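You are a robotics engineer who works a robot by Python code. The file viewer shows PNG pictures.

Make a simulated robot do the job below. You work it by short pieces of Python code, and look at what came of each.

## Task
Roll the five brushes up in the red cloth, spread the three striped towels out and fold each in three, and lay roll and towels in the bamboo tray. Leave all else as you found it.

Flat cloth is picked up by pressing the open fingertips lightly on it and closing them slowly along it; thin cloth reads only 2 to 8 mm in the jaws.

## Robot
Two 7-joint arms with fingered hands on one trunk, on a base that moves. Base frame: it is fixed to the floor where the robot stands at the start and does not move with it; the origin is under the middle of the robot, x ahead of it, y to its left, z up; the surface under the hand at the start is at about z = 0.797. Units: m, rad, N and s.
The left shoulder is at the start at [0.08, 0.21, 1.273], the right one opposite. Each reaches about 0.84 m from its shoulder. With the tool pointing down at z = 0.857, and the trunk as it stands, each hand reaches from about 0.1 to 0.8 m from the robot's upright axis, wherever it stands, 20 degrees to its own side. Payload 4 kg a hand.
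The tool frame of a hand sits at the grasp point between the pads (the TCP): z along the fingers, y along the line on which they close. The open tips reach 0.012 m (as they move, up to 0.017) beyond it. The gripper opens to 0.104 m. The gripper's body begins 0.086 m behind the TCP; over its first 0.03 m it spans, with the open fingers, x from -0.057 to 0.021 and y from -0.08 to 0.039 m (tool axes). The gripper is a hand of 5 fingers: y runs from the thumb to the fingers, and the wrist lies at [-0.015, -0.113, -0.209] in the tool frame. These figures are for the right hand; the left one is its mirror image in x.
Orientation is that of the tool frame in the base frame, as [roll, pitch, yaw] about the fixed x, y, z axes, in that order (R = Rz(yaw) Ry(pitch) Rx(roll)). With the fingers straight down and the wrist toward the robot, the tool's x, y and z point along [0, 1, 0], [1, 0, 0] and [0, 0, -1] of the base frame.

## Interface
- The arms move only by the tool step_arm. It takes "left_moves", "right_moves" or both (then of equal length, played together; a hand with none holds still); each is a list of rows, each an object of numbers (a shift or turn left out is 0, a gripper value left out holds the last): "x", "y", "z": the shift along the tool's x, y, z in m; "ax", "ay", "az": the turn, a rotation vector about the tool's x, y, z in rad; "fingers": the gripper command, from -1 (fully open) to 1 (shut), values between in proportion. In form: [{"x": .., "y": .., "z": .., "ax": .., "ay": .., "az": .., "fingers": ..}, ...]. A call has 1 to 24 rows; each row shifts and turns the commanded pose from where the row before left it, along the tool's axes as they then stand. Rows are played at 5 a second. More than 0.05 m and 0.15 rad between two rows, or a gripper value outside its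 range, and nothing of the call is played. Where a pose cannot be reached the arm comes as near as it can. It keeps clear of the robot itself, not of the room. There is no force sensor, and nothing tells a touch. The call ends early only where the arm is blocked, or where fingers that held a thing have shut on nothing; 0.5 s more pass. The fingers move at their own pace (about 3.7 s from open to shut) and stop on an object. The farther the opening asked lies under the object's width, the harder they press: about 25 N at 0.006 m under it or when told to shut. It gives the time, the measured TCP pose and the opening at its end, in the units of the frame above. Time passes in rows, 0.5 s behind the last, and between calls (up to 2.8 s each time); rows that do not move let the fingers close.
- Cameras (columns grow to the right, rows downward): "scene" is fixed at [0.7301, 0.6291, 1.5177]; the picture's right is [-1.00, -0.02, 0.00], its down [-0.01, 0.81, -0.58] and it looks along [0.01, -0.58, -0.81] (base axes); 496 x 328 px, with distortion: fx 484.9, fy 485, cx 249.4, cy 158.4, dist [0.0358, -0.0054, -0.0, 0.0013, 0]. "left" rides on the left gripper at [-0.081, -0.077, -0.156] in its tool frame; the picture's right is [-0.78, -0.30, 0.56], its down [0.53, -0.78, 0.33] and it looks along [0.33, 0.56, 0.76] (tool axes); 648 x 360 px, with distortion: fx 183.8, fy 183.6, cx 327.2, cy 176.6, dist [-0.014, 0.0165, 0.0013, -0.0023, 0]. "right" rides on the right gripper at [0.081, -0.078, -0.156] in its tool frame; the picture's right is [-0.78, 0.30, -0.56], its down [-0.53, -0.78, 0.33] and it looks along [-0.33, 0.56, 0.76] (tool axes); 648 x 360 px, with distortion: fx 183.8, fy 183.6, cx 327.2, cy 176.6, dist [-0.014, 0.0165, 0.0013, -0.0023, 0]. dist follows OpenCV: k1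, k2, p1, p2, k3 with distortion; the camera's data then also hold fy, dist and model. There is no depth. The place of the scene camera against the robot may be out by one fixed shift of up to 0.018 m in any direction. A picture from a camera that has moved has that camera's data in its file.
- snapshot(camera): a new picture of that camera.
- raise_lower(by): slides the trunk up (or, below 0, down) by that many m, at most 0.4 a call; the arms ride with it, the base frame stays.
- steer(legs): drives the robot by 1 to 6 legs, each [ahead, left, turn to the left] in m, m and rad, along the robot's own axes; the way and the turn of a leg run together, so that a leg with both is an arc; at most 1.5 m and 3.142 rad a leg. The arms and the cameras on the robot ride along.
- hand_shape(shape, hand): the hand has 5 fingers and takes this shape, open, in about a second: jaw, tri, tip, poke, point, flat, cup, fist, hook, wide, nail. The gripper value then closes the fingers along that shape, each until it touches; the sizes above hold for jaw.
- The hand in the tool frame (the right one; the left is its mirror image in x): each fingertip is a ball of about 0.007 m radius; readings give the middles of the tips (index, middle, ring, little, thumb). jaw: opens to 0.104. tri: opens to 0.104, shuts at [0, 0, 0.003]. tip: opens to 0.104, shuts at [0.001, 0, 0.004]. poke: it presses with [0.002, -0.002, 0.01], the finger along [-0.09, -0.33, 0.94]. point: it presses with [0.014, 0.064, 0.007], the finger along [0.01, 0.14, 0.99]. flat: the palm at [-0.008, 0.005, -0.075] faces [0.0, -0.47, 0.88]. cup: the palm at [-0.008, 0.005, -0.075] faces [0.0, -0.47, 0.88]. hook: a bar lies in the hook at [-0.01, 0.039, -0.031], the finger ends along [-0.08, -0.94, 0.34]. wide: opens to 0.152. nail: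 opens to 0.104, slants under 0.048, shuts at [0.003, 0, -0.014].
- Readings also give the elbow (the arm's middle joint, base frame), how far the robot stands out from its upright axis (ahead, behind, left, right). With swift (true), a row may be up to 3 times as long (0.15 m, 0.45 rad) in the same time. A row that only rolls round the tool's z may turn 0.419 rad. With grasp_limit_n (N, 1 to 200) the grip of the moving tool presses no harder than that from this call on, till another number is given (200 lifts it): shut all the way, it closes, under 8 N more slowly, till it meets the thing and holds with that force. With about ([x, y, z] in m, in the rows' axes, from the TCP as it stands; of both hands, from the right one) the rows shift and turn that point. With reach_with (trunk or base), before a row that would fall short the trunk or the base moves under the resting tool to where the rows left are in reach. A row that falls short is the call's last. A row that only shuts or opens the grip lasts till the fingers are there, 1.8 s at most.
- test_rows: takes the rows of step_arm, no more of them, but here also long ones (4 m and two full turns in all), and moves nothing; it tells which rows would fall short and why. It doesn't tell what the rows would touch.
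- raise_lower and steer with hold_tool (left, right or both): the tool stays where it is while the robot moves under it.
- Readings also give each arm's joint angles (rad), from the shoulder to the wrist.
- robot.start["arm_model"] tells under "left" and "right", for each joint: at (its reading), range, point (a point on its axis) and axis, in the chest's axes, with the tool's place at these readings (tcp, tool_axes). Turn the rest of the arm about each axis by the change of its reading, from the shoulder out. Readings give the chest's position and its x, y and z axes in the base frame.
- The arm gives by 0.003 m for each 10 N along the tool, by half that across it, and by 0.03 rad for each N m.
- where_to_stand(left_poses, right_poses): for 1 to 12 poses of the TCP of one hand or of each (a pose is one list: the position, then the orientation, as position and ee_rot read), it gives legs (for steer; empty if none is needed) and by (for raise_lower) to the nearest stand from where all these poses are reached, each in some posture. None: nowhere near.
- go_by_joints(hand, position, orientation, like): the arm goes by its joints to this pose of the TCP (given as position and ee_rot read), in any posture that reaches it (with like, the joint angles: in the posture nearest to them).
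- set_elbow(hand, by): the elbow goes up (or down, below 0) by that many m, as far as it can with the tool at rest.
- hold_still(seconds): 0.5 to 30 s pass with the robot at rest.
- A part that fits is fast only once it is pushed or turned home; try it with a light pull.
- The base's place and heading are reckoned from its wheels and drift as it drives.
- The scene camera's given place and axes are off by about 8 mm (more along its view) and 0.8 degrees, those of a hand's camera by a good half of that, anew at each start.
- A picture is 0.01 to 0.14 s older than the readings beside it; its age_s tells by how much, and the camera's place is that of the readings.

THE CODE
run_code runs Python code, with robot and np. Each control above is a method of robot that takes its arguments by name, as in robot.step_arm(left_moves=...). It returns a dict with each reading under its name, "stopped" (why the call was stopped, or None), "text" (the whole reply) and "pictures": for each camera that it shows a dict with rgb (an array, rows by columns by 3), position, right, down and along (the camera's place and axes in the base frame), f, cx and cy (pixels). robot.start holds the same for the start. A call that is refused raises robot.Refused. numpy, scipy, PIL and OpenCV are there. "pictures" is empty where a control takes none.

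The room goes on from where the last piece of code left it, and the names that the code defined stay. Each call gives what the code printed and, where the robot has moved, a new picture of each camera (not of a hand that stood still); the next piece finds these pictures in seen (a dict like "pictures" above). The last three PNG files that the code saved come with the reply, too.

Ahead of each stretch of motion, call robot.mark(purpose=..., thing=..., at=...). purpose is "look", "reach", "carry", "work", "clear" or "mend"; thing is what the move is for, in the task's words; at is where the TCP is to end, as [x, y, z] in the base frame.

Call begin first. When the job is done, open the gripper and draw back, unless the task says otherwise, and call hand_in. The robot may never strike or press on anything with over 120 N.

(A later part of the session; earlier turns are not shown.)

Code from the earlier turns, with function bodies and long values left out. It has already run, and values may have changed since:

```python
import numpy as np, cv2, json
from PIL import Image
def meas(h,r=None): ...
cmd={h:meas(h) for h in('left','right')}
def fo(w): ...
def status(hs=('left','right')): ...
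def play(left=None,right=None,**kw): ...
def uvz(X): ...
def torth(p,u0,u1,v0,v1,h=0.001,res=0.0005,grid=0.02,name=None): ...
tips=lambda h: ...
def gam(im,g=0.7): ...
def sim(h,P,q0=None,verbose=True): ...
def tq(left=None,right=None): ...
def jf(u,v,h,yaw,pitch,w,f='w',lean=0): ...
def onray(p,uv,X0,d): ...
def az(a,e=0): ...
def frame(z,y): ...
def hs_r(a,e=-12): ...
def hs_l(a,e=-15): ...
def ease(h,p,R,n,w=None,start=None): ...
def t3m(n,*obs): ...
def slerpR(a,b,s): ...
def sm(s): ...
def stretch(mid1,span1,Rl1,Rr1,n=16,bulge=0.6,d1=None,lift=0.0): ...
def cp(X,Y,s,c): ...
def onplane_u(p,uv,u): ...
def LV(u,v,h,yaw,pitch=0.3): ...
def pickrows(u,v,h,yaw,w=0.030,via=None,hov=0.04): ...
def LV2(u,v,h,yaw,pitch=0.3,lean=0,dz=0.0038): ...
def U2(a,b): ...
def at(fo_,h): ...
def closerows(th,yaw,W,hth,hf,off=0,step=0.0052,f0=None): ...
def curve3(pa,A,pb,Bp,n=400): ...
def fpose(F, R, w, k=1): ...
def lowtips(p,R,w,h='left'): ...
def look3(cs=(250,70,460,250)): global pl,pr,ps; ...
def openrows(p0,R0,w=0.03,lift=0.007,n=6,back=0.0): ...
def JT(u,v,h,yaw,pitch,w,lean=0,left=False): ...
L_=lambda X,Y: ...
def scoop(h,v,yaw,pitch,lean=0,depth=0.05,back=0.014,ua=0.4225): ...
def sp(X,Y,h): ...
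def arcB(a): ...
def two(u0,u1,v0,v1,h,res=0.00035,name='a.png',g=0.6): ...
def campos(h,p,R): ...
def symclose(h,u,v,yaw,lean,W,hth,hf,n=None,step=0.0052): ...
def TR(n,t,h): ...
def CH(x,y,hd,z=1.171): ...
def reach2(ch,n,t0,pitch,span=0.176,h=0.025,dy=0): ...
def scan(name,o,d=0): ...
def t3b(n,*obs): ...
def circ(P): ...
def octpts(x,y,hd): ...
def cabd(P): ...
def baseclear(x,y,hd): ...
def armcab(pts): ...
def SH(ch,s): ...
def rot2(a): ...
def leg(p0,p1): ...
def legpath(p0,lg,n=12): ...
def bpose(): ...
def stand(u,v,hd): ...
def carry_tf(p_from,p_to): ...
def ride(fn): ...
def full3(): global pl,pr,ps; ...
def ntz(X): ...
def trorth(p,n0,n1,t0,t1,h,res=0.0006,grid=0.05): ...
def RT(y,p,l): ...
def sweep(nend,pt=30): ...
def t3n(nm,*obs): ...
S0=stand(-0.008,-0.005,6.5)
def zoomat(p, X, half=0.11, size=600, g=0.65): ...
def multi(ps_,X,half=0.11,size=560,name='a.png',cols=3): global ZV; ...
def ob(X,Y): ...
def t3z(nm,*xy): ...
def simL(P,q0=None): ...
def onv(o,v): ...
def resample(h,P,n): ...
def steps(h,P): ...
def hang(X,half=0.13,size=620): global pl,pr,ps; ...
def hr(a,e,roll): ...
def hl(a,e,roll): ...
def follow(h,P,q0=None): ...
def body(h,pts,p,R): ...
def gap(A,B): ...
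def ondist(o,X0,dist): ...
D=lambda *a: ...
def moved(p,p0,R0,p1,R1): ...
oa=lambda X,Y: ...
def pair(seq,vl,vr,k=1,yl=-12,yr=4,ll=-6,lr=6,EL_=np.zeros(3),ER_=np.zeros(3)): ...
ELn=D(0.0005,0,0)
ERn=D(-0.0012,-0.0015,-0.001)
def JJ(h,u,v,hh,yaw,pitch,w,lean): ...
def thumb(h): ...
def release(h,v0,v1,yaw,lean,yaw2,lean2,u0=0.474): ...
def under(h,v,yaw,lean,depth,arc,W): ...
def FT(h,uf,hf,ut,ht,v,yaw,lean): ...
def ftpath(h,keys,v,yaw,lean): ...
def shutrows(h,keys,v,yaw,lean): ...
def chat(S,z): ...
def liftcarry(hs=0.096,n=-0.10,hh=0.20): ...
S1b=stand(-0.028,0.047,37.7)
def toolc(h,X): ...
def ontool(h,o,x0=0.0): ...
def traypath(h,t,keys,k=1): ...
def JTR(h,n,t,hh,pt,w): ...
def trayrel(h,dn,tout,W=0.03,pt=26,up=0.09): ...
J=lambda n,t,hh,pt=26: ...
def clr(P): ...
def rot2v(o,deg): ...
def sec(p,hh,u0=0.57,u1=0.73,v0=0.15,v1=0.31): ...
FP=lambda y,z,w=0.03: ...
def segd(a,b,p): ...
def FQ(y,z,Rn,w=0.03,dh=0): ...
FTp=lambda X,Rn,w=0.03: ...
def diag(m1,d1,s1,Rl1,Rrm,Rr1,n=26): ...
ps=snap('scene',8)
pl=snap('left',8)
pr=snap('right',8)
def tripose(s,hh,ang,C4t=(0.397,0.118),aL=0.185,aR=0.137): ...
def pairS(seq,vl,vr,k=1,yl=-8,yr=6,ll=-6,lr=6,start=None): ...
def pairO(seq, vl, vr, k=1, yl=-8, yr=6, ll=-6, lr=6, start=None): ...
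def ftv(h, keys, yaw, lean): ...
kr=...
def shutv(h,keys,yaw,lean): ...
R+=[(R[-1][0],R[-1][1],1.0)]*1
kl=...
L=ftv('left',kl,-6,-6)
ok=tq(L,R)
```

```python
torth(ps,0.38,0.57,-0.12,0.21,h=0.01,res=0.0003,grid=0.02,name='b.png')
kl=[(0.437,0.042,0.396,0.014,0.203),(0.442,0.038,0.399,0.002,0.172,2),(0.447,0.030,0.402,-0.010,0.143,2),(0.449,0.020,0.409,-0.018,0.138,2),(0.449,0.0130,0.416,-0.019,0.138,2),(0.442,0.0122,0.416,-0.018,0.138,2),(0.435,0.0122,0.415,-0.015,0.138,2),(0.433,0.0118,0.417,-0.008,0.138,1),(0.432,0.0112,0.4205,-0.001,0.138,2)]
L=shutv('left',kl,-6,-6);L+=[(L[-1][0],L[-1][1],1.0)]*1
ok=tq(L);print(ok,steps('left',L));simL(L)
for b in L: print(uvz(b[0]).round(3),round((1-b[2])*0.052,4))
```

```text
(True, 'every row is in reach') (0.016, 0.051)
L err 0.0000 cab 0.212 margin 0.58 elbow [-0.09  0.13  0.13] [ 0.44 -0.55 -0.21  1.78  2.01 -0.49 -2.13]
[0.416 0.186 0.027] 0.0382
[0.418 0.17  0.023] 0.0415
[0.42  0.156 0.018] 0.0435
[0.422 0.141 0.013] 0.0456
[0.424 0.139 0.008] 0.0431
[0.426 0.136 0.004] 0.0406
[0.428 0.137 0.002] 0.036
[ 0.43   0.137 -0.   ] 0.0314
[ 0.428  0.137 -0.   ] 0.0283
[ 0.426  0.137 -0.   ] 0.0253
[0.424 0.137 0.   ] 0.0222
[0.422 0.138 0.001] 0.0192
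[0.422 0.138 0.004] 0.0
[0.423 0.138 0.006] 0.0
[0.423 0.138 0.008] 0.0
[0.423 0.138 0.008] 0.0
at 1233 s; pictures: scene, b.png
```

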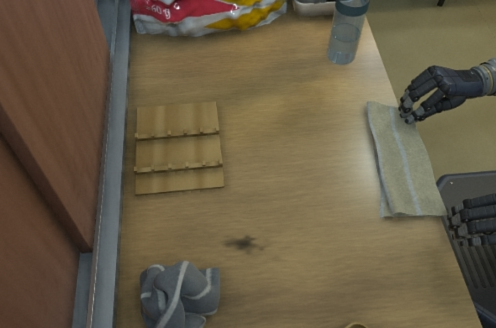

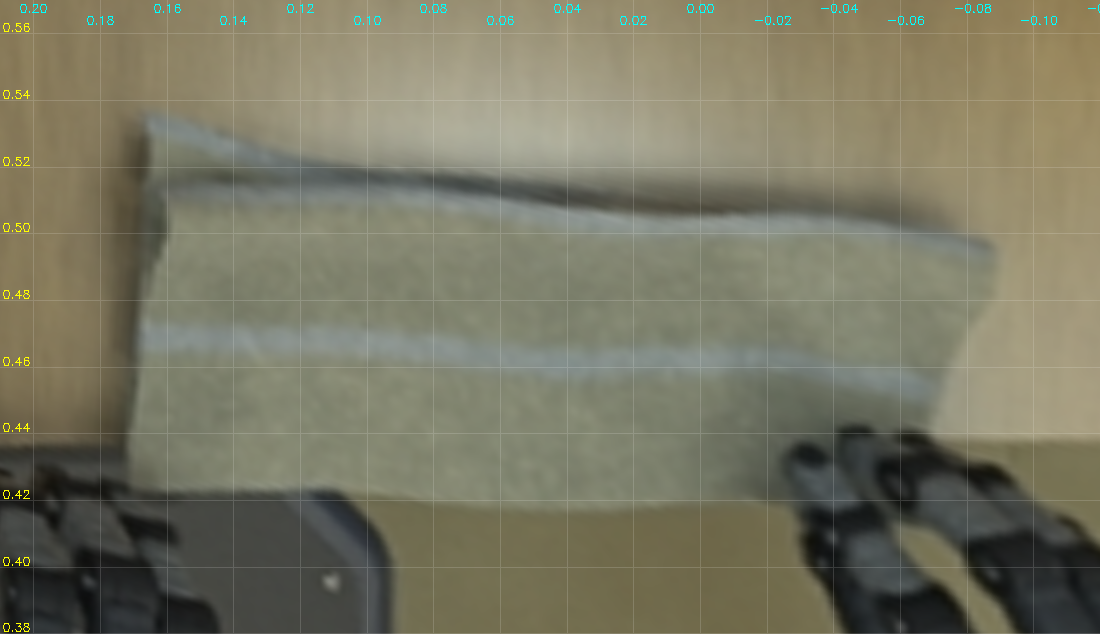

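```python
kl=[k[:4]+((0.142 if abs(k[4]-0.138)<1e-6 else k[4]),)+k[5:] for k in kl]
L=shutv('left',kl,-6,-6);L+=[(L[-1][0],L[-1][1],1.0)]*1
ok=tq(L);print(ok,steps('left',L));assert ok[0]
robot.mark(purpose='reach',thing='folded beige striped towel',at=list(map(float,L[-1][0])))
play(left=L,grasp_limit_n=18);status()
look3((320,70,496,250))
```

```text
(True, 'every row is in reach') (0.016, 0.051)
left p [0.4023 0.1892 0.8058] err mm [-2.3  0.2  1.1] rot [-0.  -0.2  0.1] open 0.0 elbow [-0.107, 0.139, 0.927] q [0.319, -0.545, -0.134, 1.791, 2.098, -0.456, -2.171]
right p [0.4256 0.0058 0.807 ] err mm [-1.9  2.8  1.3] rot [-0.1  0.3  0. ] open 0.0 elbow [-0.071, -0.159, 0.929] q [0.459, -0.571, -0.609, 1.714, -0.377, 0.279, 0.115]
t 1236.4 stopped None chest [-0.0055, -0.0085, 1.1729]
at 1237 s; pictures: scene, left, a.png, b.png, c.png
```

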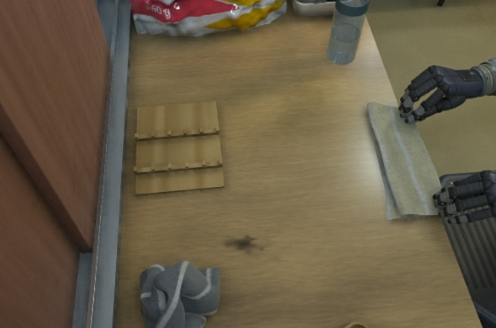

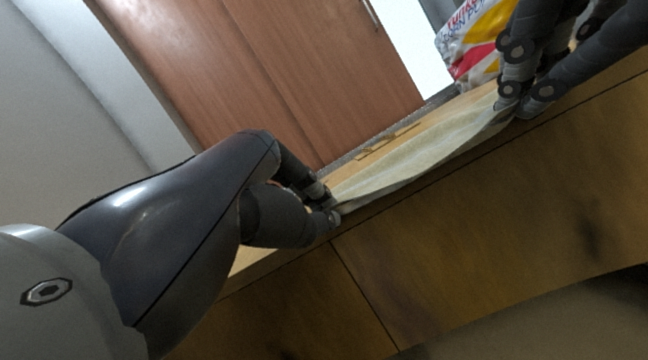

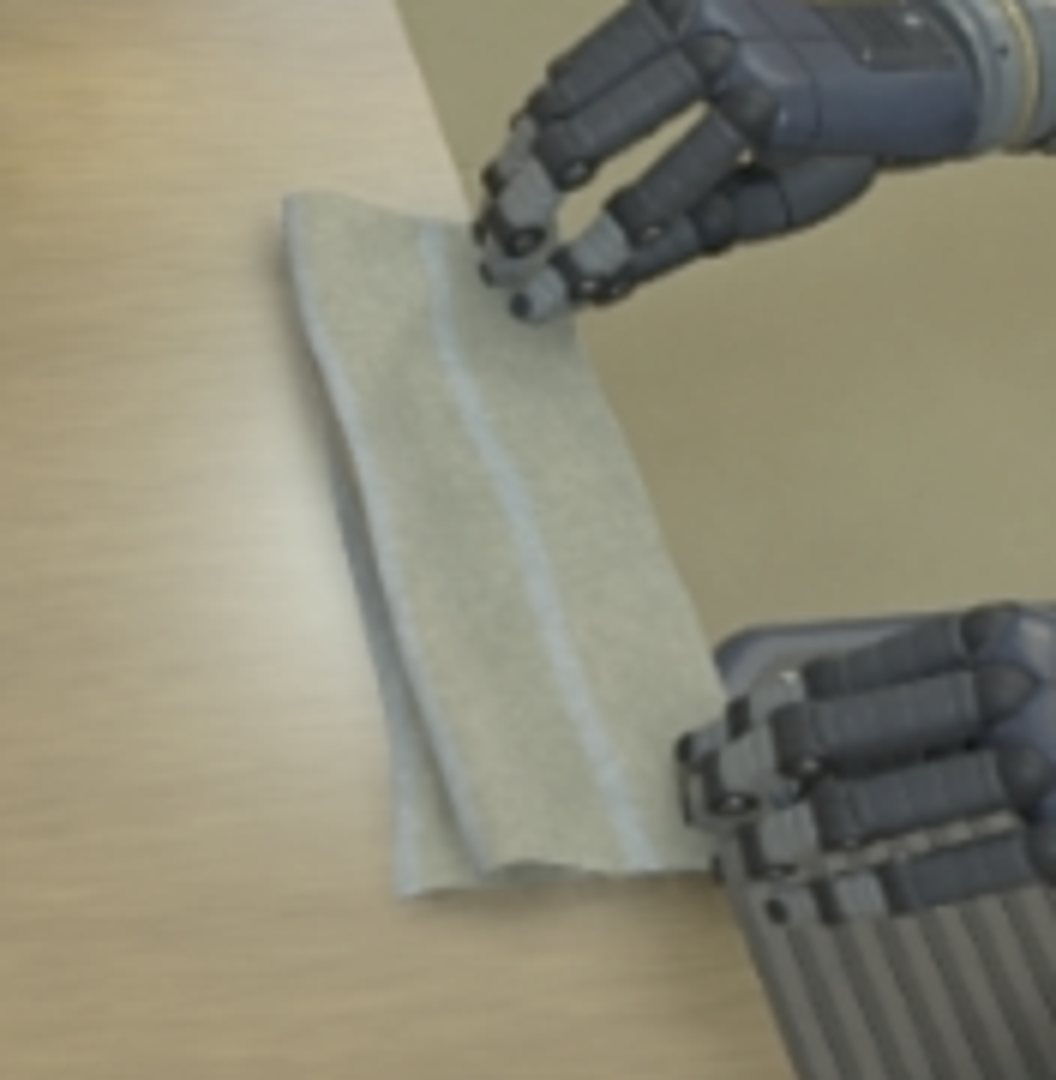

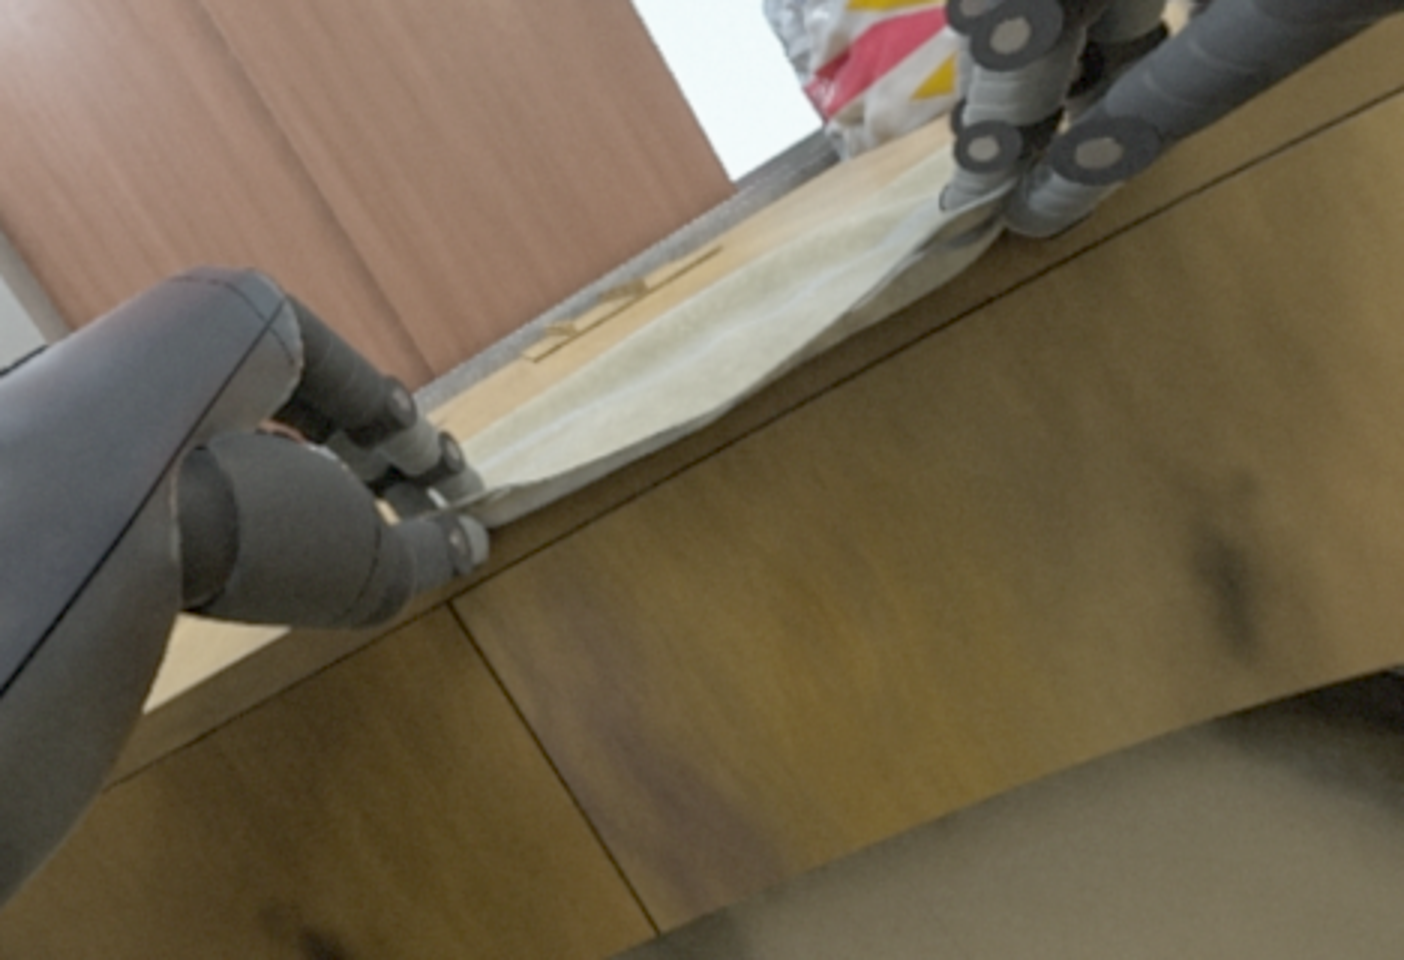

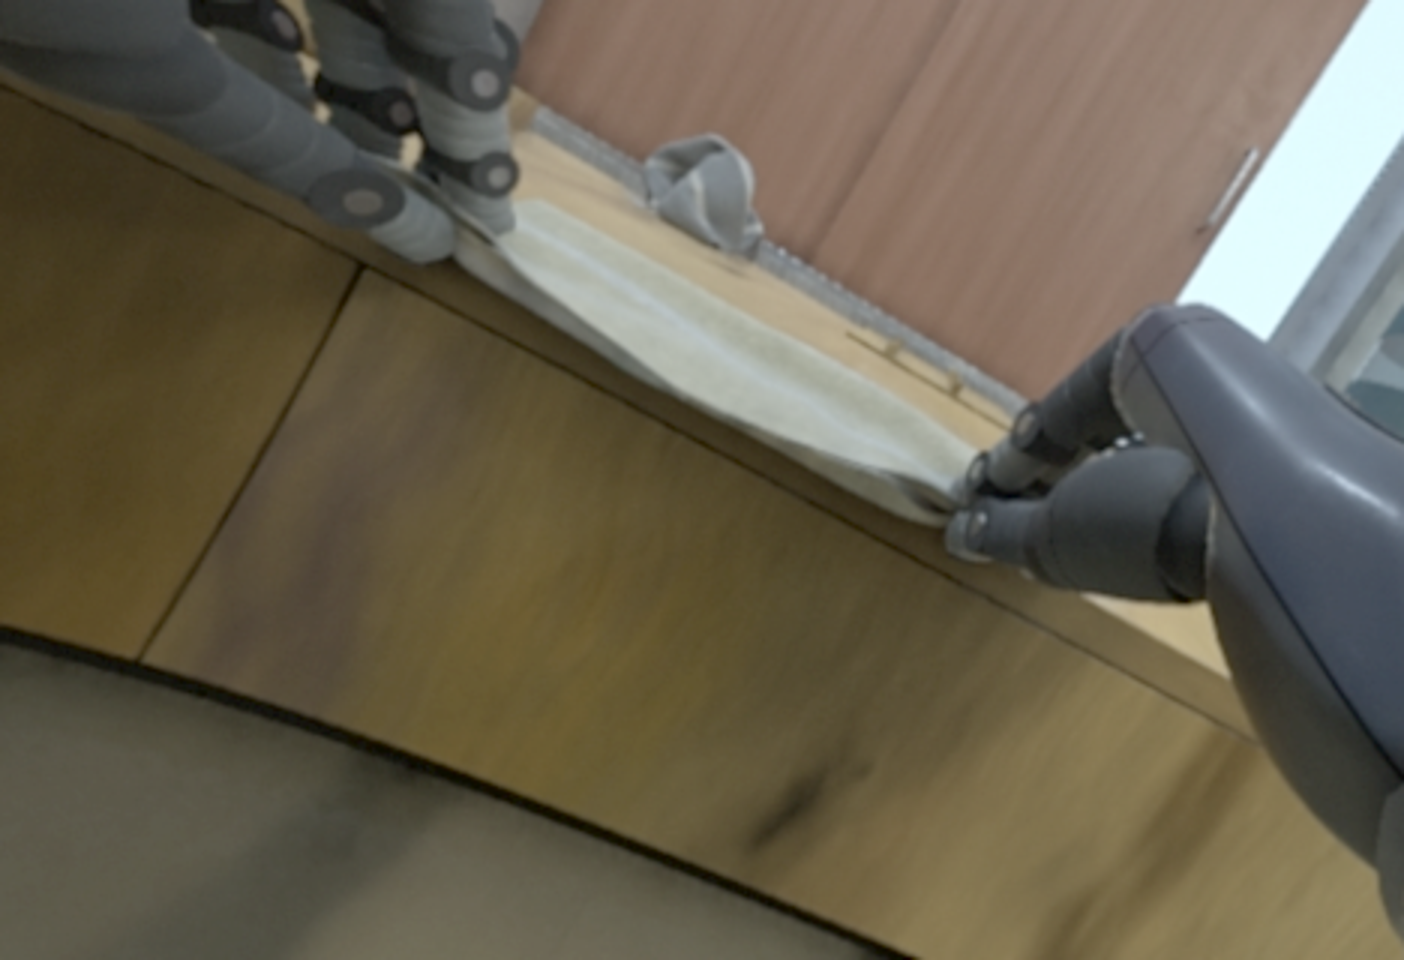

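```python
f=carry_tf(S1b,bpose())
sp=np.linalg.norm(cmd['left'][0]-cmd['right'][0]);print(sp)
LC,RC=liftcarry(sp/2+0.001,-0.10,0.145)
print(tq(LC,RC),steps('left',LC),steps('right',RC));sim('right',RC);simL(LC)
for a,b in zip(LC,RC): print(uvz(a[0]).round(3),uvz(b[0]).round(3),round(np.linalg.norm(a[0]-b[0]),3))
```

```text
0.18742172626550363
(True, 'every row is in reach') (0.036, 0.019) (0.035, 0.02)
err 0.1078 bottle 0.113 margin 0.03 elbow_h 0.09 q [ 1.84 -1.06 -1.57  1.42 -0.01 -0.17 -1.04]
L err 0.0001 cab 0.212 margin 0.53 elbow [0.26 0.26 0.15] [ 0.25  0.78 -0.32  1.03  0.72 -0.48 -0.41]
[0.426 0.142 0.023] [ 0.428 -0.045  0.024] 0.187
[0.431 0.142 0.041] [ 0.433 -0.045  0.042] 0.187
[0.44  0.142 0.062] [ 0.442 -0.045  0.063] 0.187
[0.452 0.142 0.083] [ 0.454 -0.045  0.084] 0.187
[0.467 0.143 0.1  ] [ 0.468 -0.045  0.101] 0.187
[0.486 0.144 0.109] [ 0.487 -0.044  0.11 ] 0.188
[0.511 0.146 0.114] [ 0.511 -0.041  0.115] 0.188
[0.542 0.149 0.118] [ 0.54  -0.039  0.118] 0.188
[0.576 0.152 0.122] [ 0.573 -0.036  0.122] 0.188
[0.612 0.155 0.126] [ 0.607 -0.033  0.127] 0.188
[0.648 0.158 0.131] [ 0.641 -0.03   0.131] 0.189
[0.682 0.161 0.135] [ 0.674 -0.027  0.135] 0.189
[0.713 0.164 0.139] [ 0.703 -0.025  0.139] 0.189
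[0.739 0.166 0.142] [ 0.728 -0.023  0.142] 0.189
[0.761 0.168 0.145] [ 0.749 -0.021  0.145] 0.189
at 1240 s; pictures: scene
```

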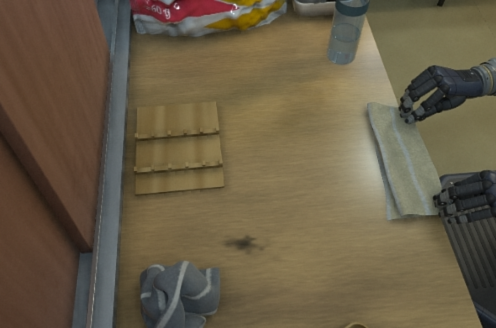

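```python
LC,RC=liftcarry(sp/2+0.001,-0.10,0.16)
robot.mark(purpose='carry',thing='folded beige striped towel',at=list(map(float,LC[5][0])))
play(left=LC[:6],right=RC[:6],grasp_limit_n=18);status()
sim('right',RC[6:]);simL(LC[6:])
look3((280,20,496,250))
```

```text
left p [0.4663 0.1985 0.9055] err mm [-0.2  0.4 -1.9] rot [ 0.2 -0.   0.1] open 0.0 elbow [-0.05, 0.184, 0.891] q [0.14, -0.286, -0.08, 2.03, 0.78, -0.382, -0.724]
right p [0.4879 0.0138 0.9062] err mm [-0.4  2.  -2.1] rot [-0.1  0.5  0.5] open 0.0 elbow [-0.014, -0.147, 0.901] q [0.75, -0.401, -1.019, 1.939, -0.398, -0.23, 0.134]
t 1242.1 stopped None chest [-0.004, -0.0082, 1.173]
err 0.1058 bottle 0.113 margin 0.03 elbow_h 0.09 q [ 1.84 -1.11 -1.57  1.44 -0.08 -0.19 -1.02]
L err 0.0000 cab 0.212 margin 0.59 elbow [0.27 0.23 0.15] [ 0.15  0.78 -0.11  1.06  0.64 -0.57 -0.47]
at 1243 s; pictures: scene, right, left, a.png, b.png, c.png
```

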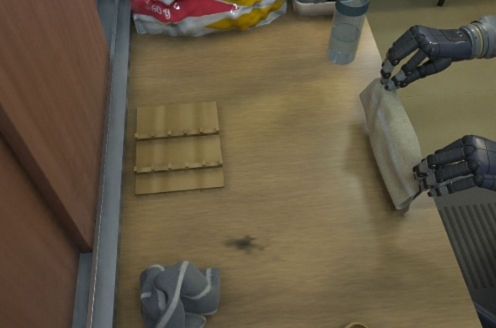

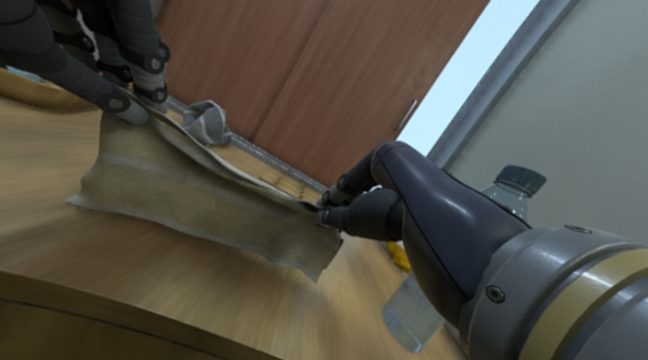

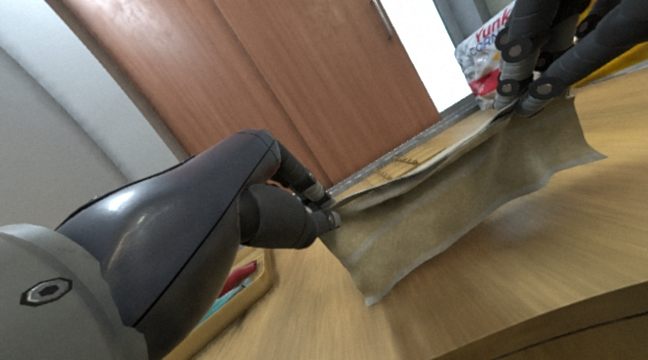

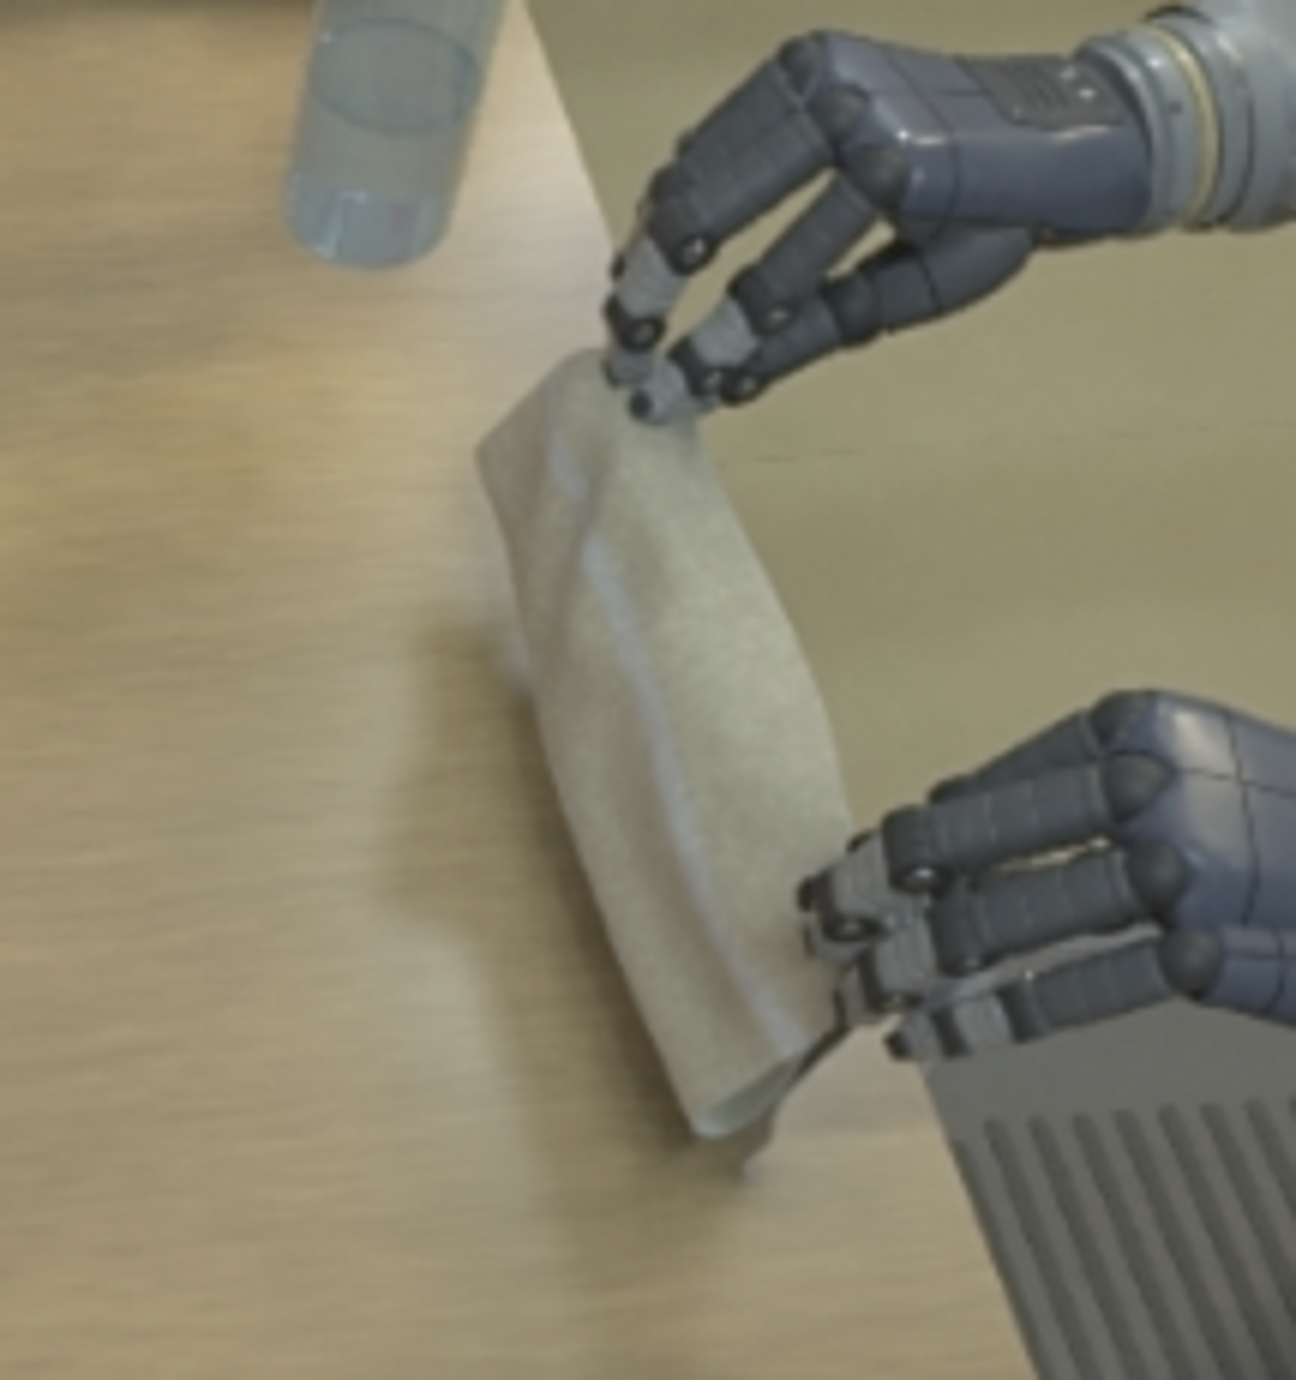

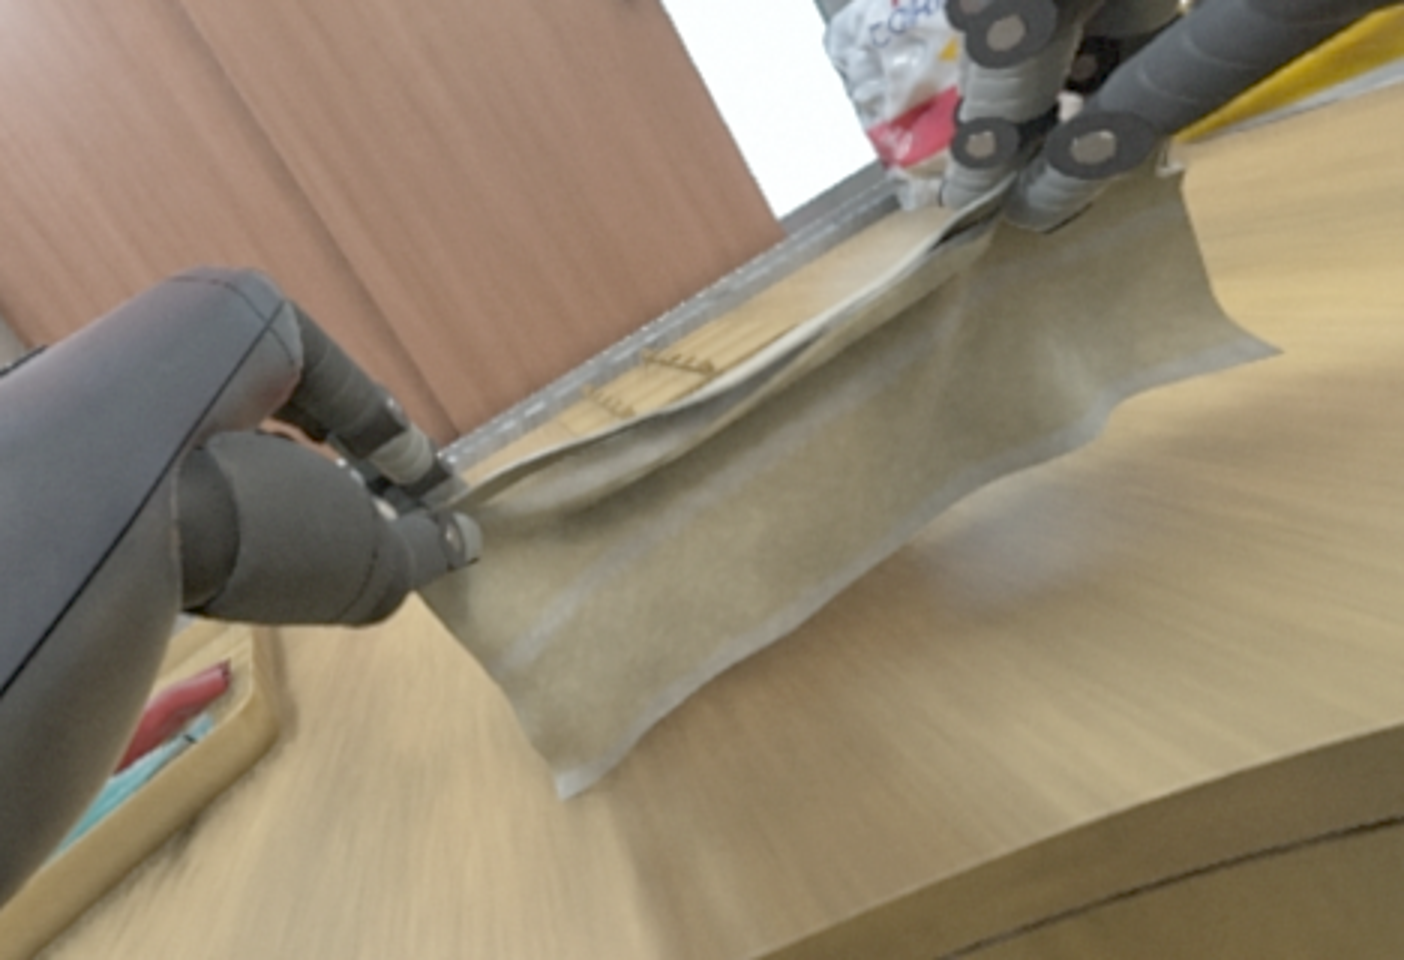

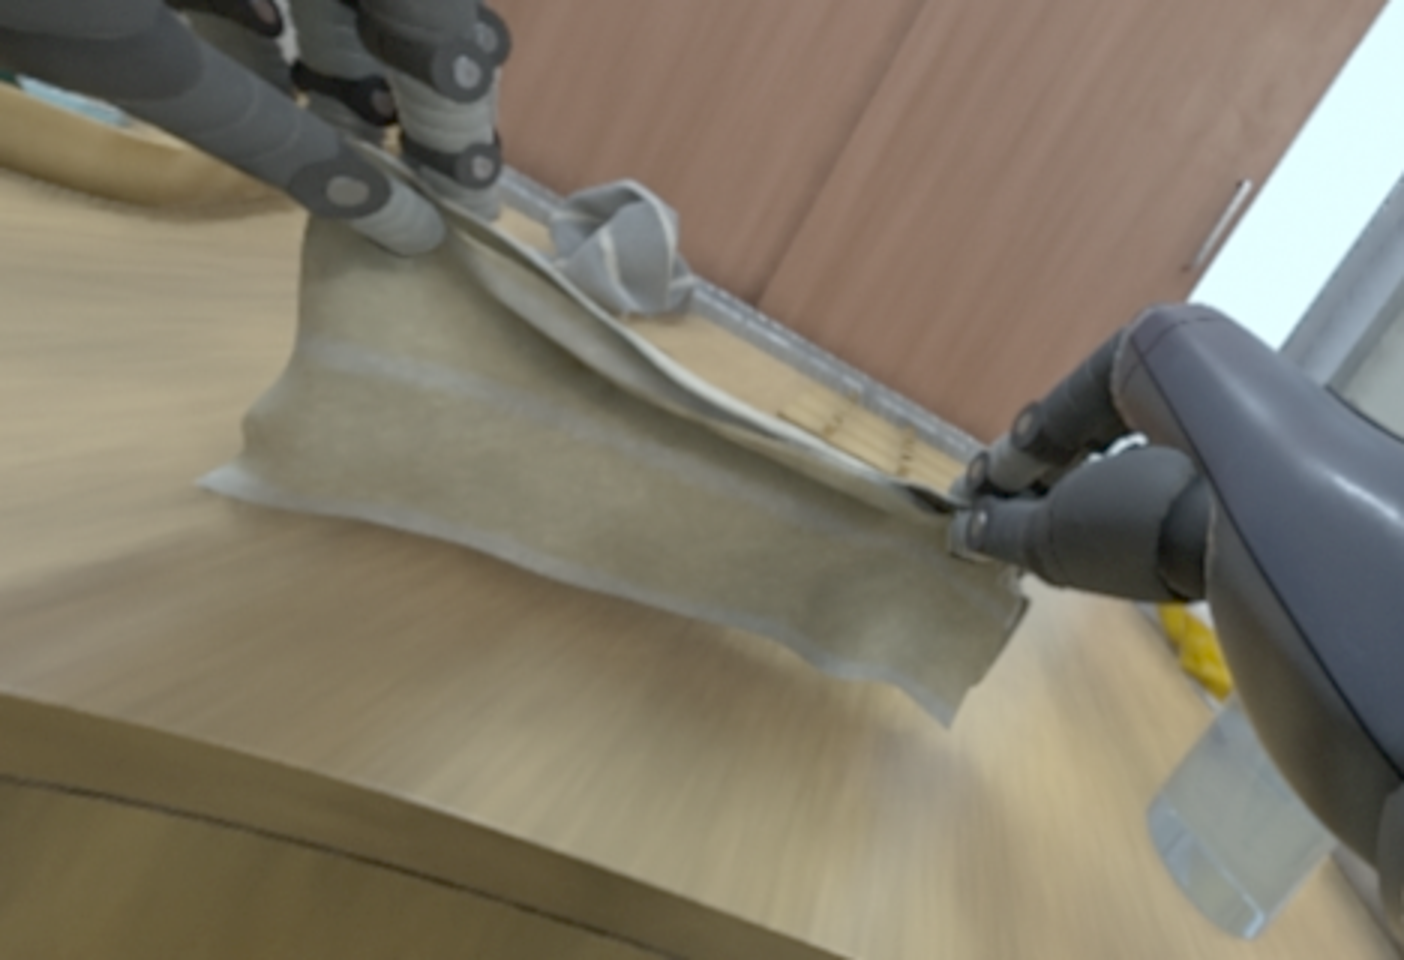

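```python
ok=tq(LC[6:],RC[6:]);print(ok);assert ok[0]
robot.mark(purpose='carry',thing='folded beige striped towel',at=list(map(float,LC[-1][0])))
play(left=LC[6:],right=RC[6:],grasp_limit_n=18);status();sim('right',[RC[-1]])
print(bpose(),S0,S1b)
```

```text
(True, 'every row is in reach')
left p [0.7377 0.2531 0.9539] err mm [ 0.6 -0.3 -3.1] rot [ 0.4 -0.1  0. ] open 0.0 elbow [0.236, 0.264, 0.943] q [0.162, 0.766, -0.147, 1.082, 0.637, -0.572, -0.443]
right p [0.7459 0.066  0.9534] err mm [-0.2  1.8 -3.6] rot [-0.1  0.5  0.3] open 0.0 elbow [0.324, -0.208, 0.975] q [0.047, 0.895, -0.806, 1.059, -0.353, -0.665, 1.038]
t 1249.9 stopped None chest [-0.0011, -0.0079, 1.1733]
err 0.0000 bottle 0.054 margin 1.02 elbow_h 0.18 q [ 0.05  0.91 -0.81  1.05 -0.34 -0.67  1.03]
[-0.0059 -0.0069  0.112 ] [-0.0074 -0.0059  0.1134] [-0.0331  0.0435  0.658 ]
at 1250 s; pictures: scene, right, left
```

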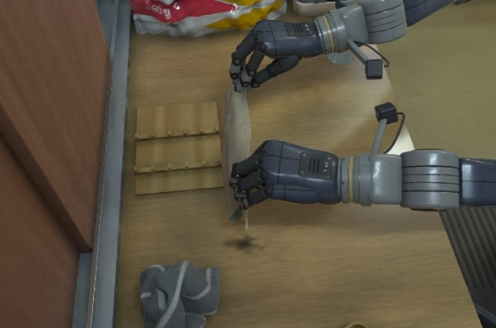

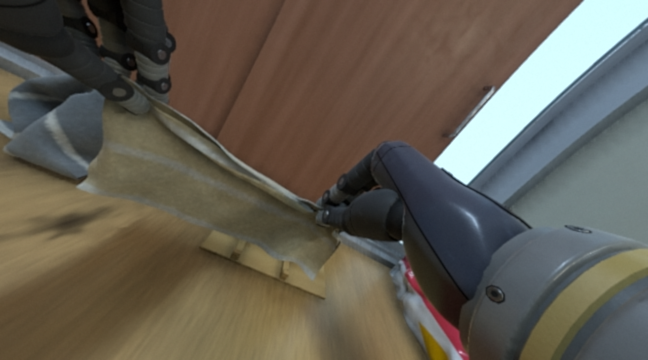

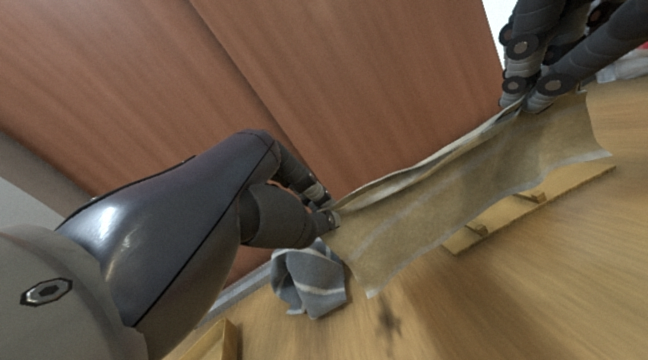

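```python
wp=[bpose(),stand(-0.026,0.02,21),S1b]; lg=[leg(a,b) for a,b in zip(wp,wp[1:])];print(lg)
robot.mark(purpose='carry',thing='folded beige striped towel',at=list(map(float,TR(-0.10,0.095,0.16))))
ride(lambda:robot.steer(legs=lg));status()
print(ntz(meas('left')[0]).round(3),ntz(meas('right')[0]).round(3))
full3()
ims=[gam(trorth(p,-0.2,0.1,-0.2,0.2,0.015,0.0005,0.02),0.7) for p in(pl,pr)]
Image.fromarray(np.hstack(ims)).save('a.png')
```

```text
[[-0.015960794471290535, 0.028486509002855064, 0.2545191429188092], [0.00867225377676836, 0.025748853397361087, 0.29146998508305305]]
stopped None base [-0.027  0.049] 38.1 chest z 1.1733
left p [0.4645 0.6532 0.9537] err mm [ 0.7  0.  -3.1] rot [ 0.4 -0.1  0. ] open 0.0 elbow [0.031, 0.401, 0.943] q [0.162, 0.766, -0.148, 1.082, 0.637, -0.572, -0.443]
right p [0.5696 0.4975 0.953 ] err mm [-1.1  1.4 -3.6] rot [-0.1  0.5  0.3] open 0.0 elbow [0.353, 0.044, 0.975] q [0.049, 0.894, -0.806, 1.063, -0.353, -0.667, 1.038]
t 1252.5 stopped None chest [-0.0282, 0.0442, 1.1733]
[-0.101  0.097  0.157] [-0.101 -0.091  0.156]
at 1253 s; pictures: scene, right, left, b.png, c.png, a.png
```

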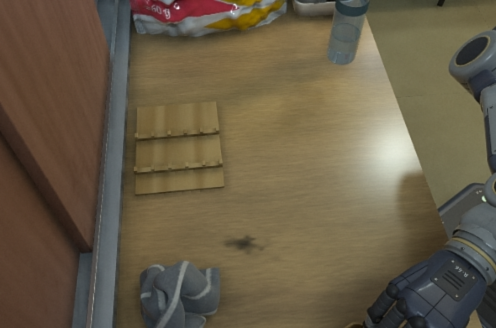

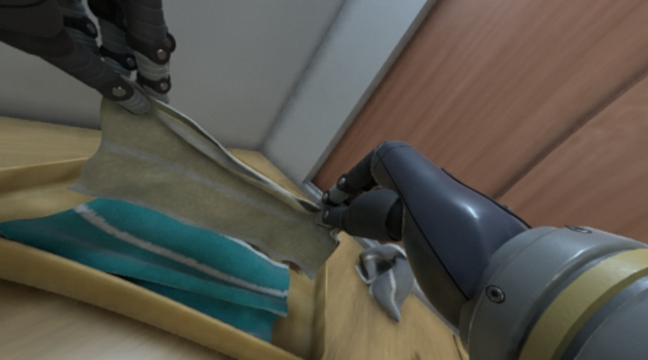

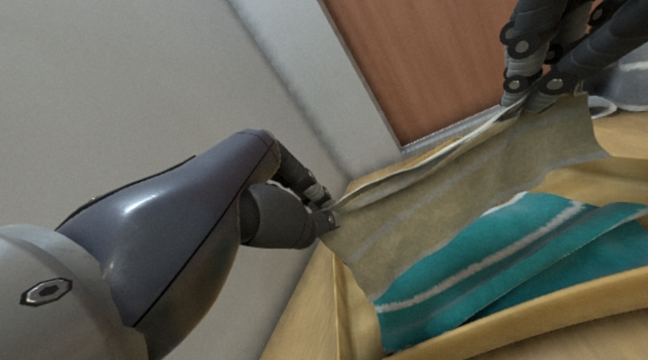

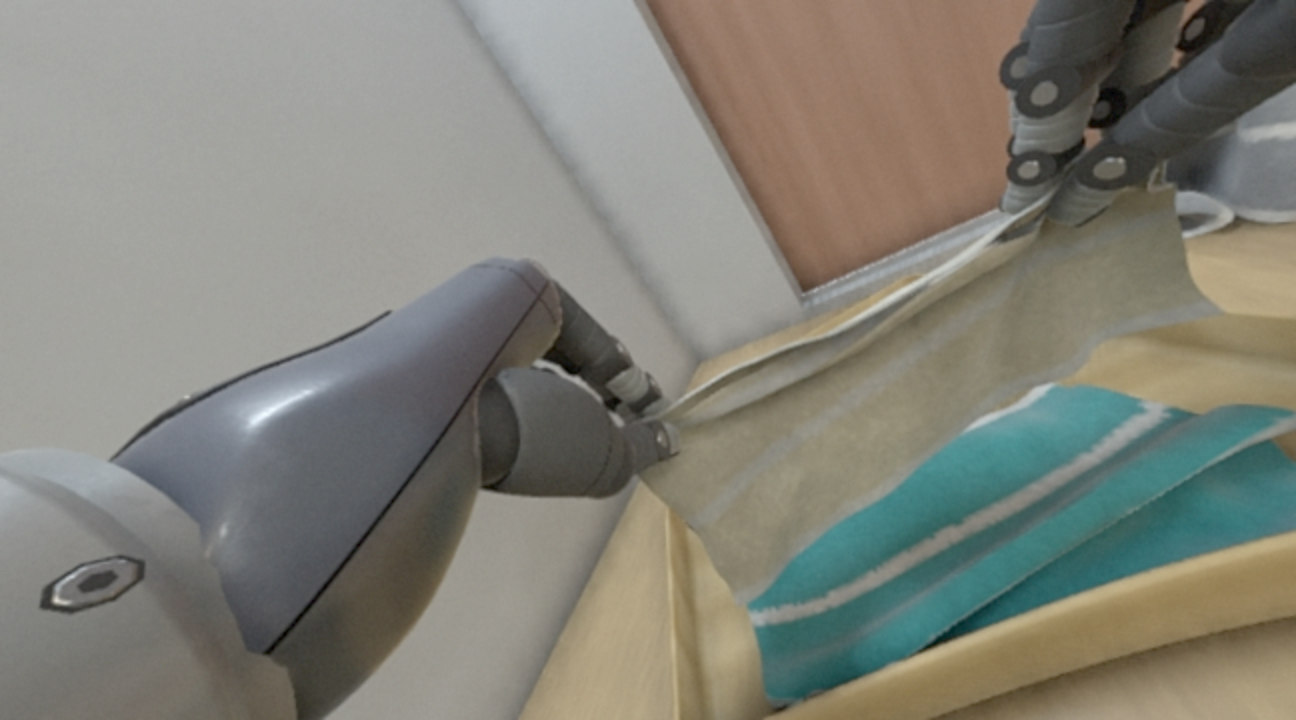

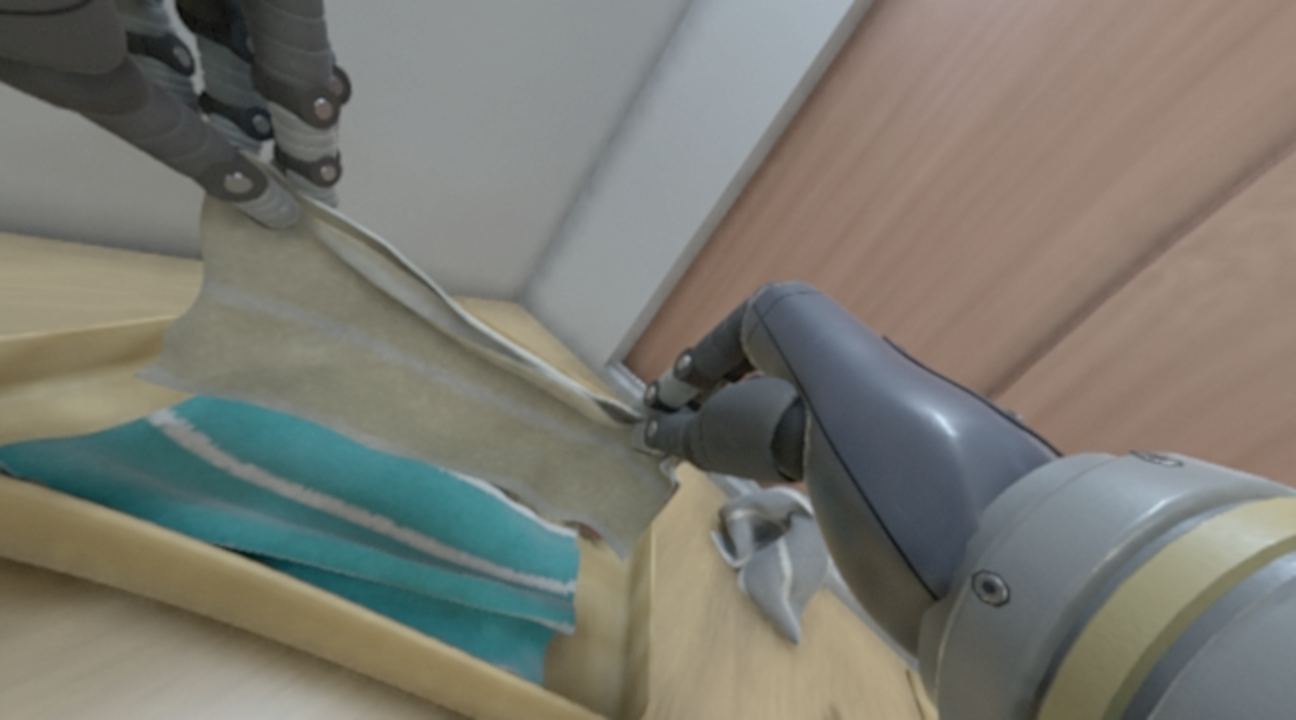

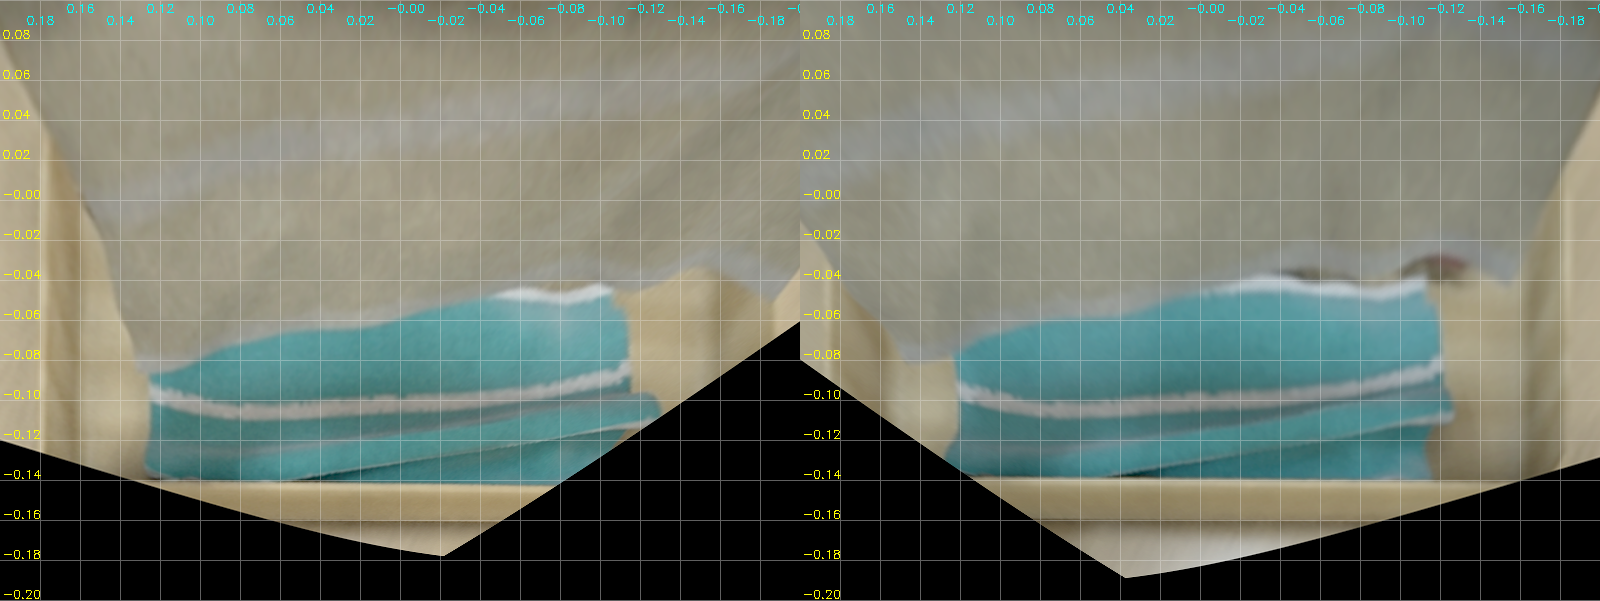

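```python
L=traypath('left',0.095,[(-0.080,0.135,42,2),(-0.070,0.112,42,2),(-0.076,0.092,40,2),(-0.090,0.075,36,2),(-0.107,0.060,31,2),(-0.121,0.046,26,3)])
R=traypath('right',-0.094,[(-0.078,0.128,42,2),(-0.068,0.102,42,2),(-0.073,0.085,40,2),(-0.088,0.071,36,2),(-0.106,0.058,31,2),(-0.121,0.046,26,3)])
ok=tq(L,R);print(ok,steps('left',L),steps('right',R));simL(L)
X=TR(-0.09,0,0.08);hang(X,half=0.17)
```

```text
(True, 'every row is in reach') (0.017, 0.044) (0.02, 0.044)
L err 0.0000 cab 0.023 margin 0.75 elbow [0.07 0.39 0.14] [ 0.16  0.74 -0.17  0.91  0.58 -0.6  -0.42]
at 1257 s; pictures: scene, a.png
```

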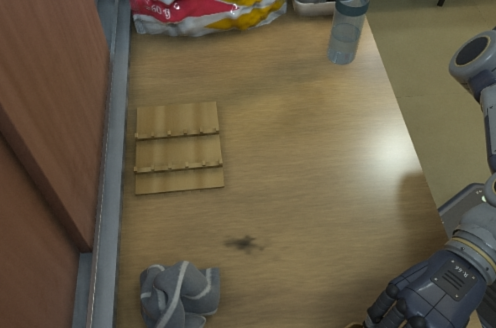

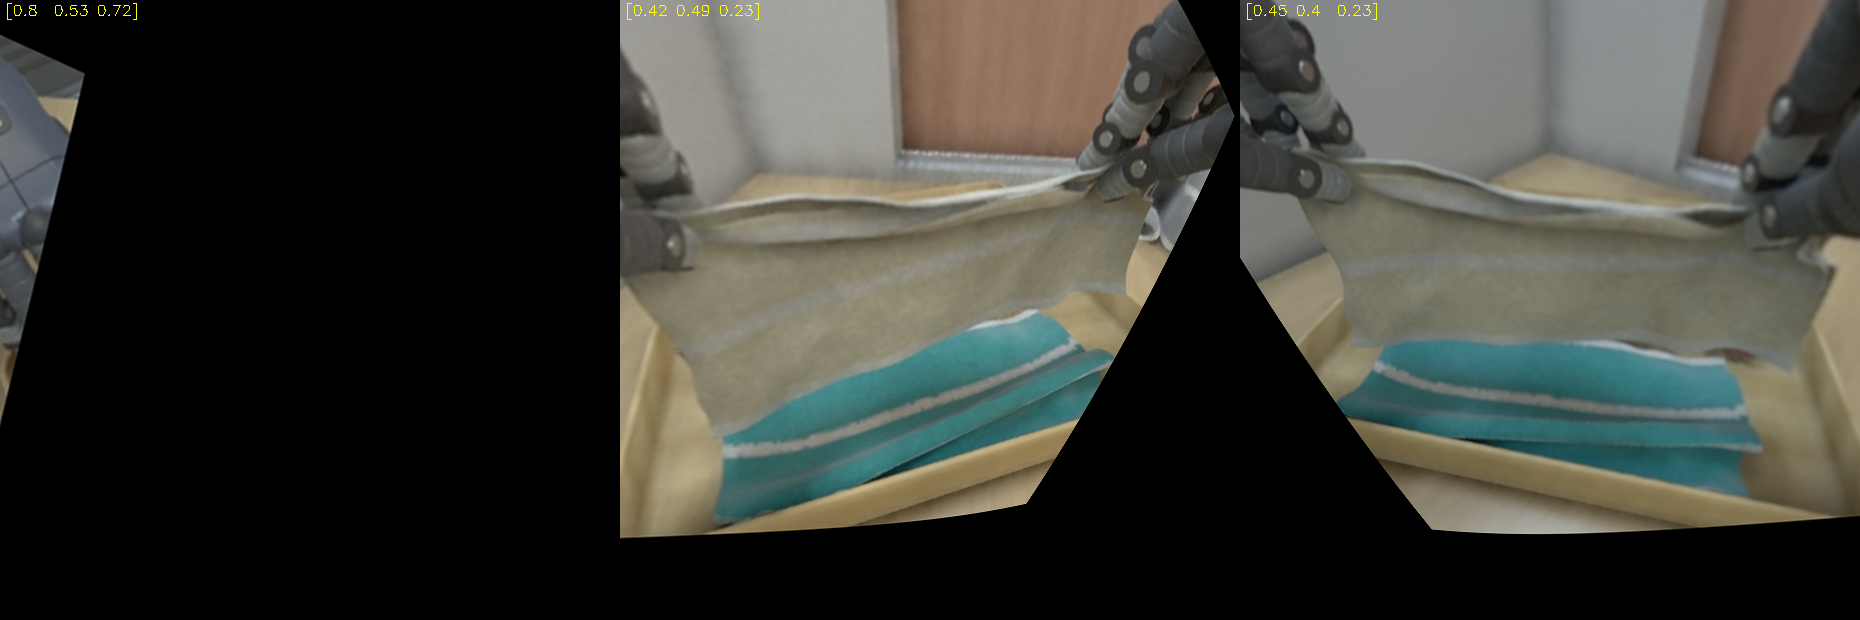

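```python
print(t3n([(718,437),(1355,345)]) if False else '')
```

```text
at 1257 s; pictures: none, as the robot has not moved
```

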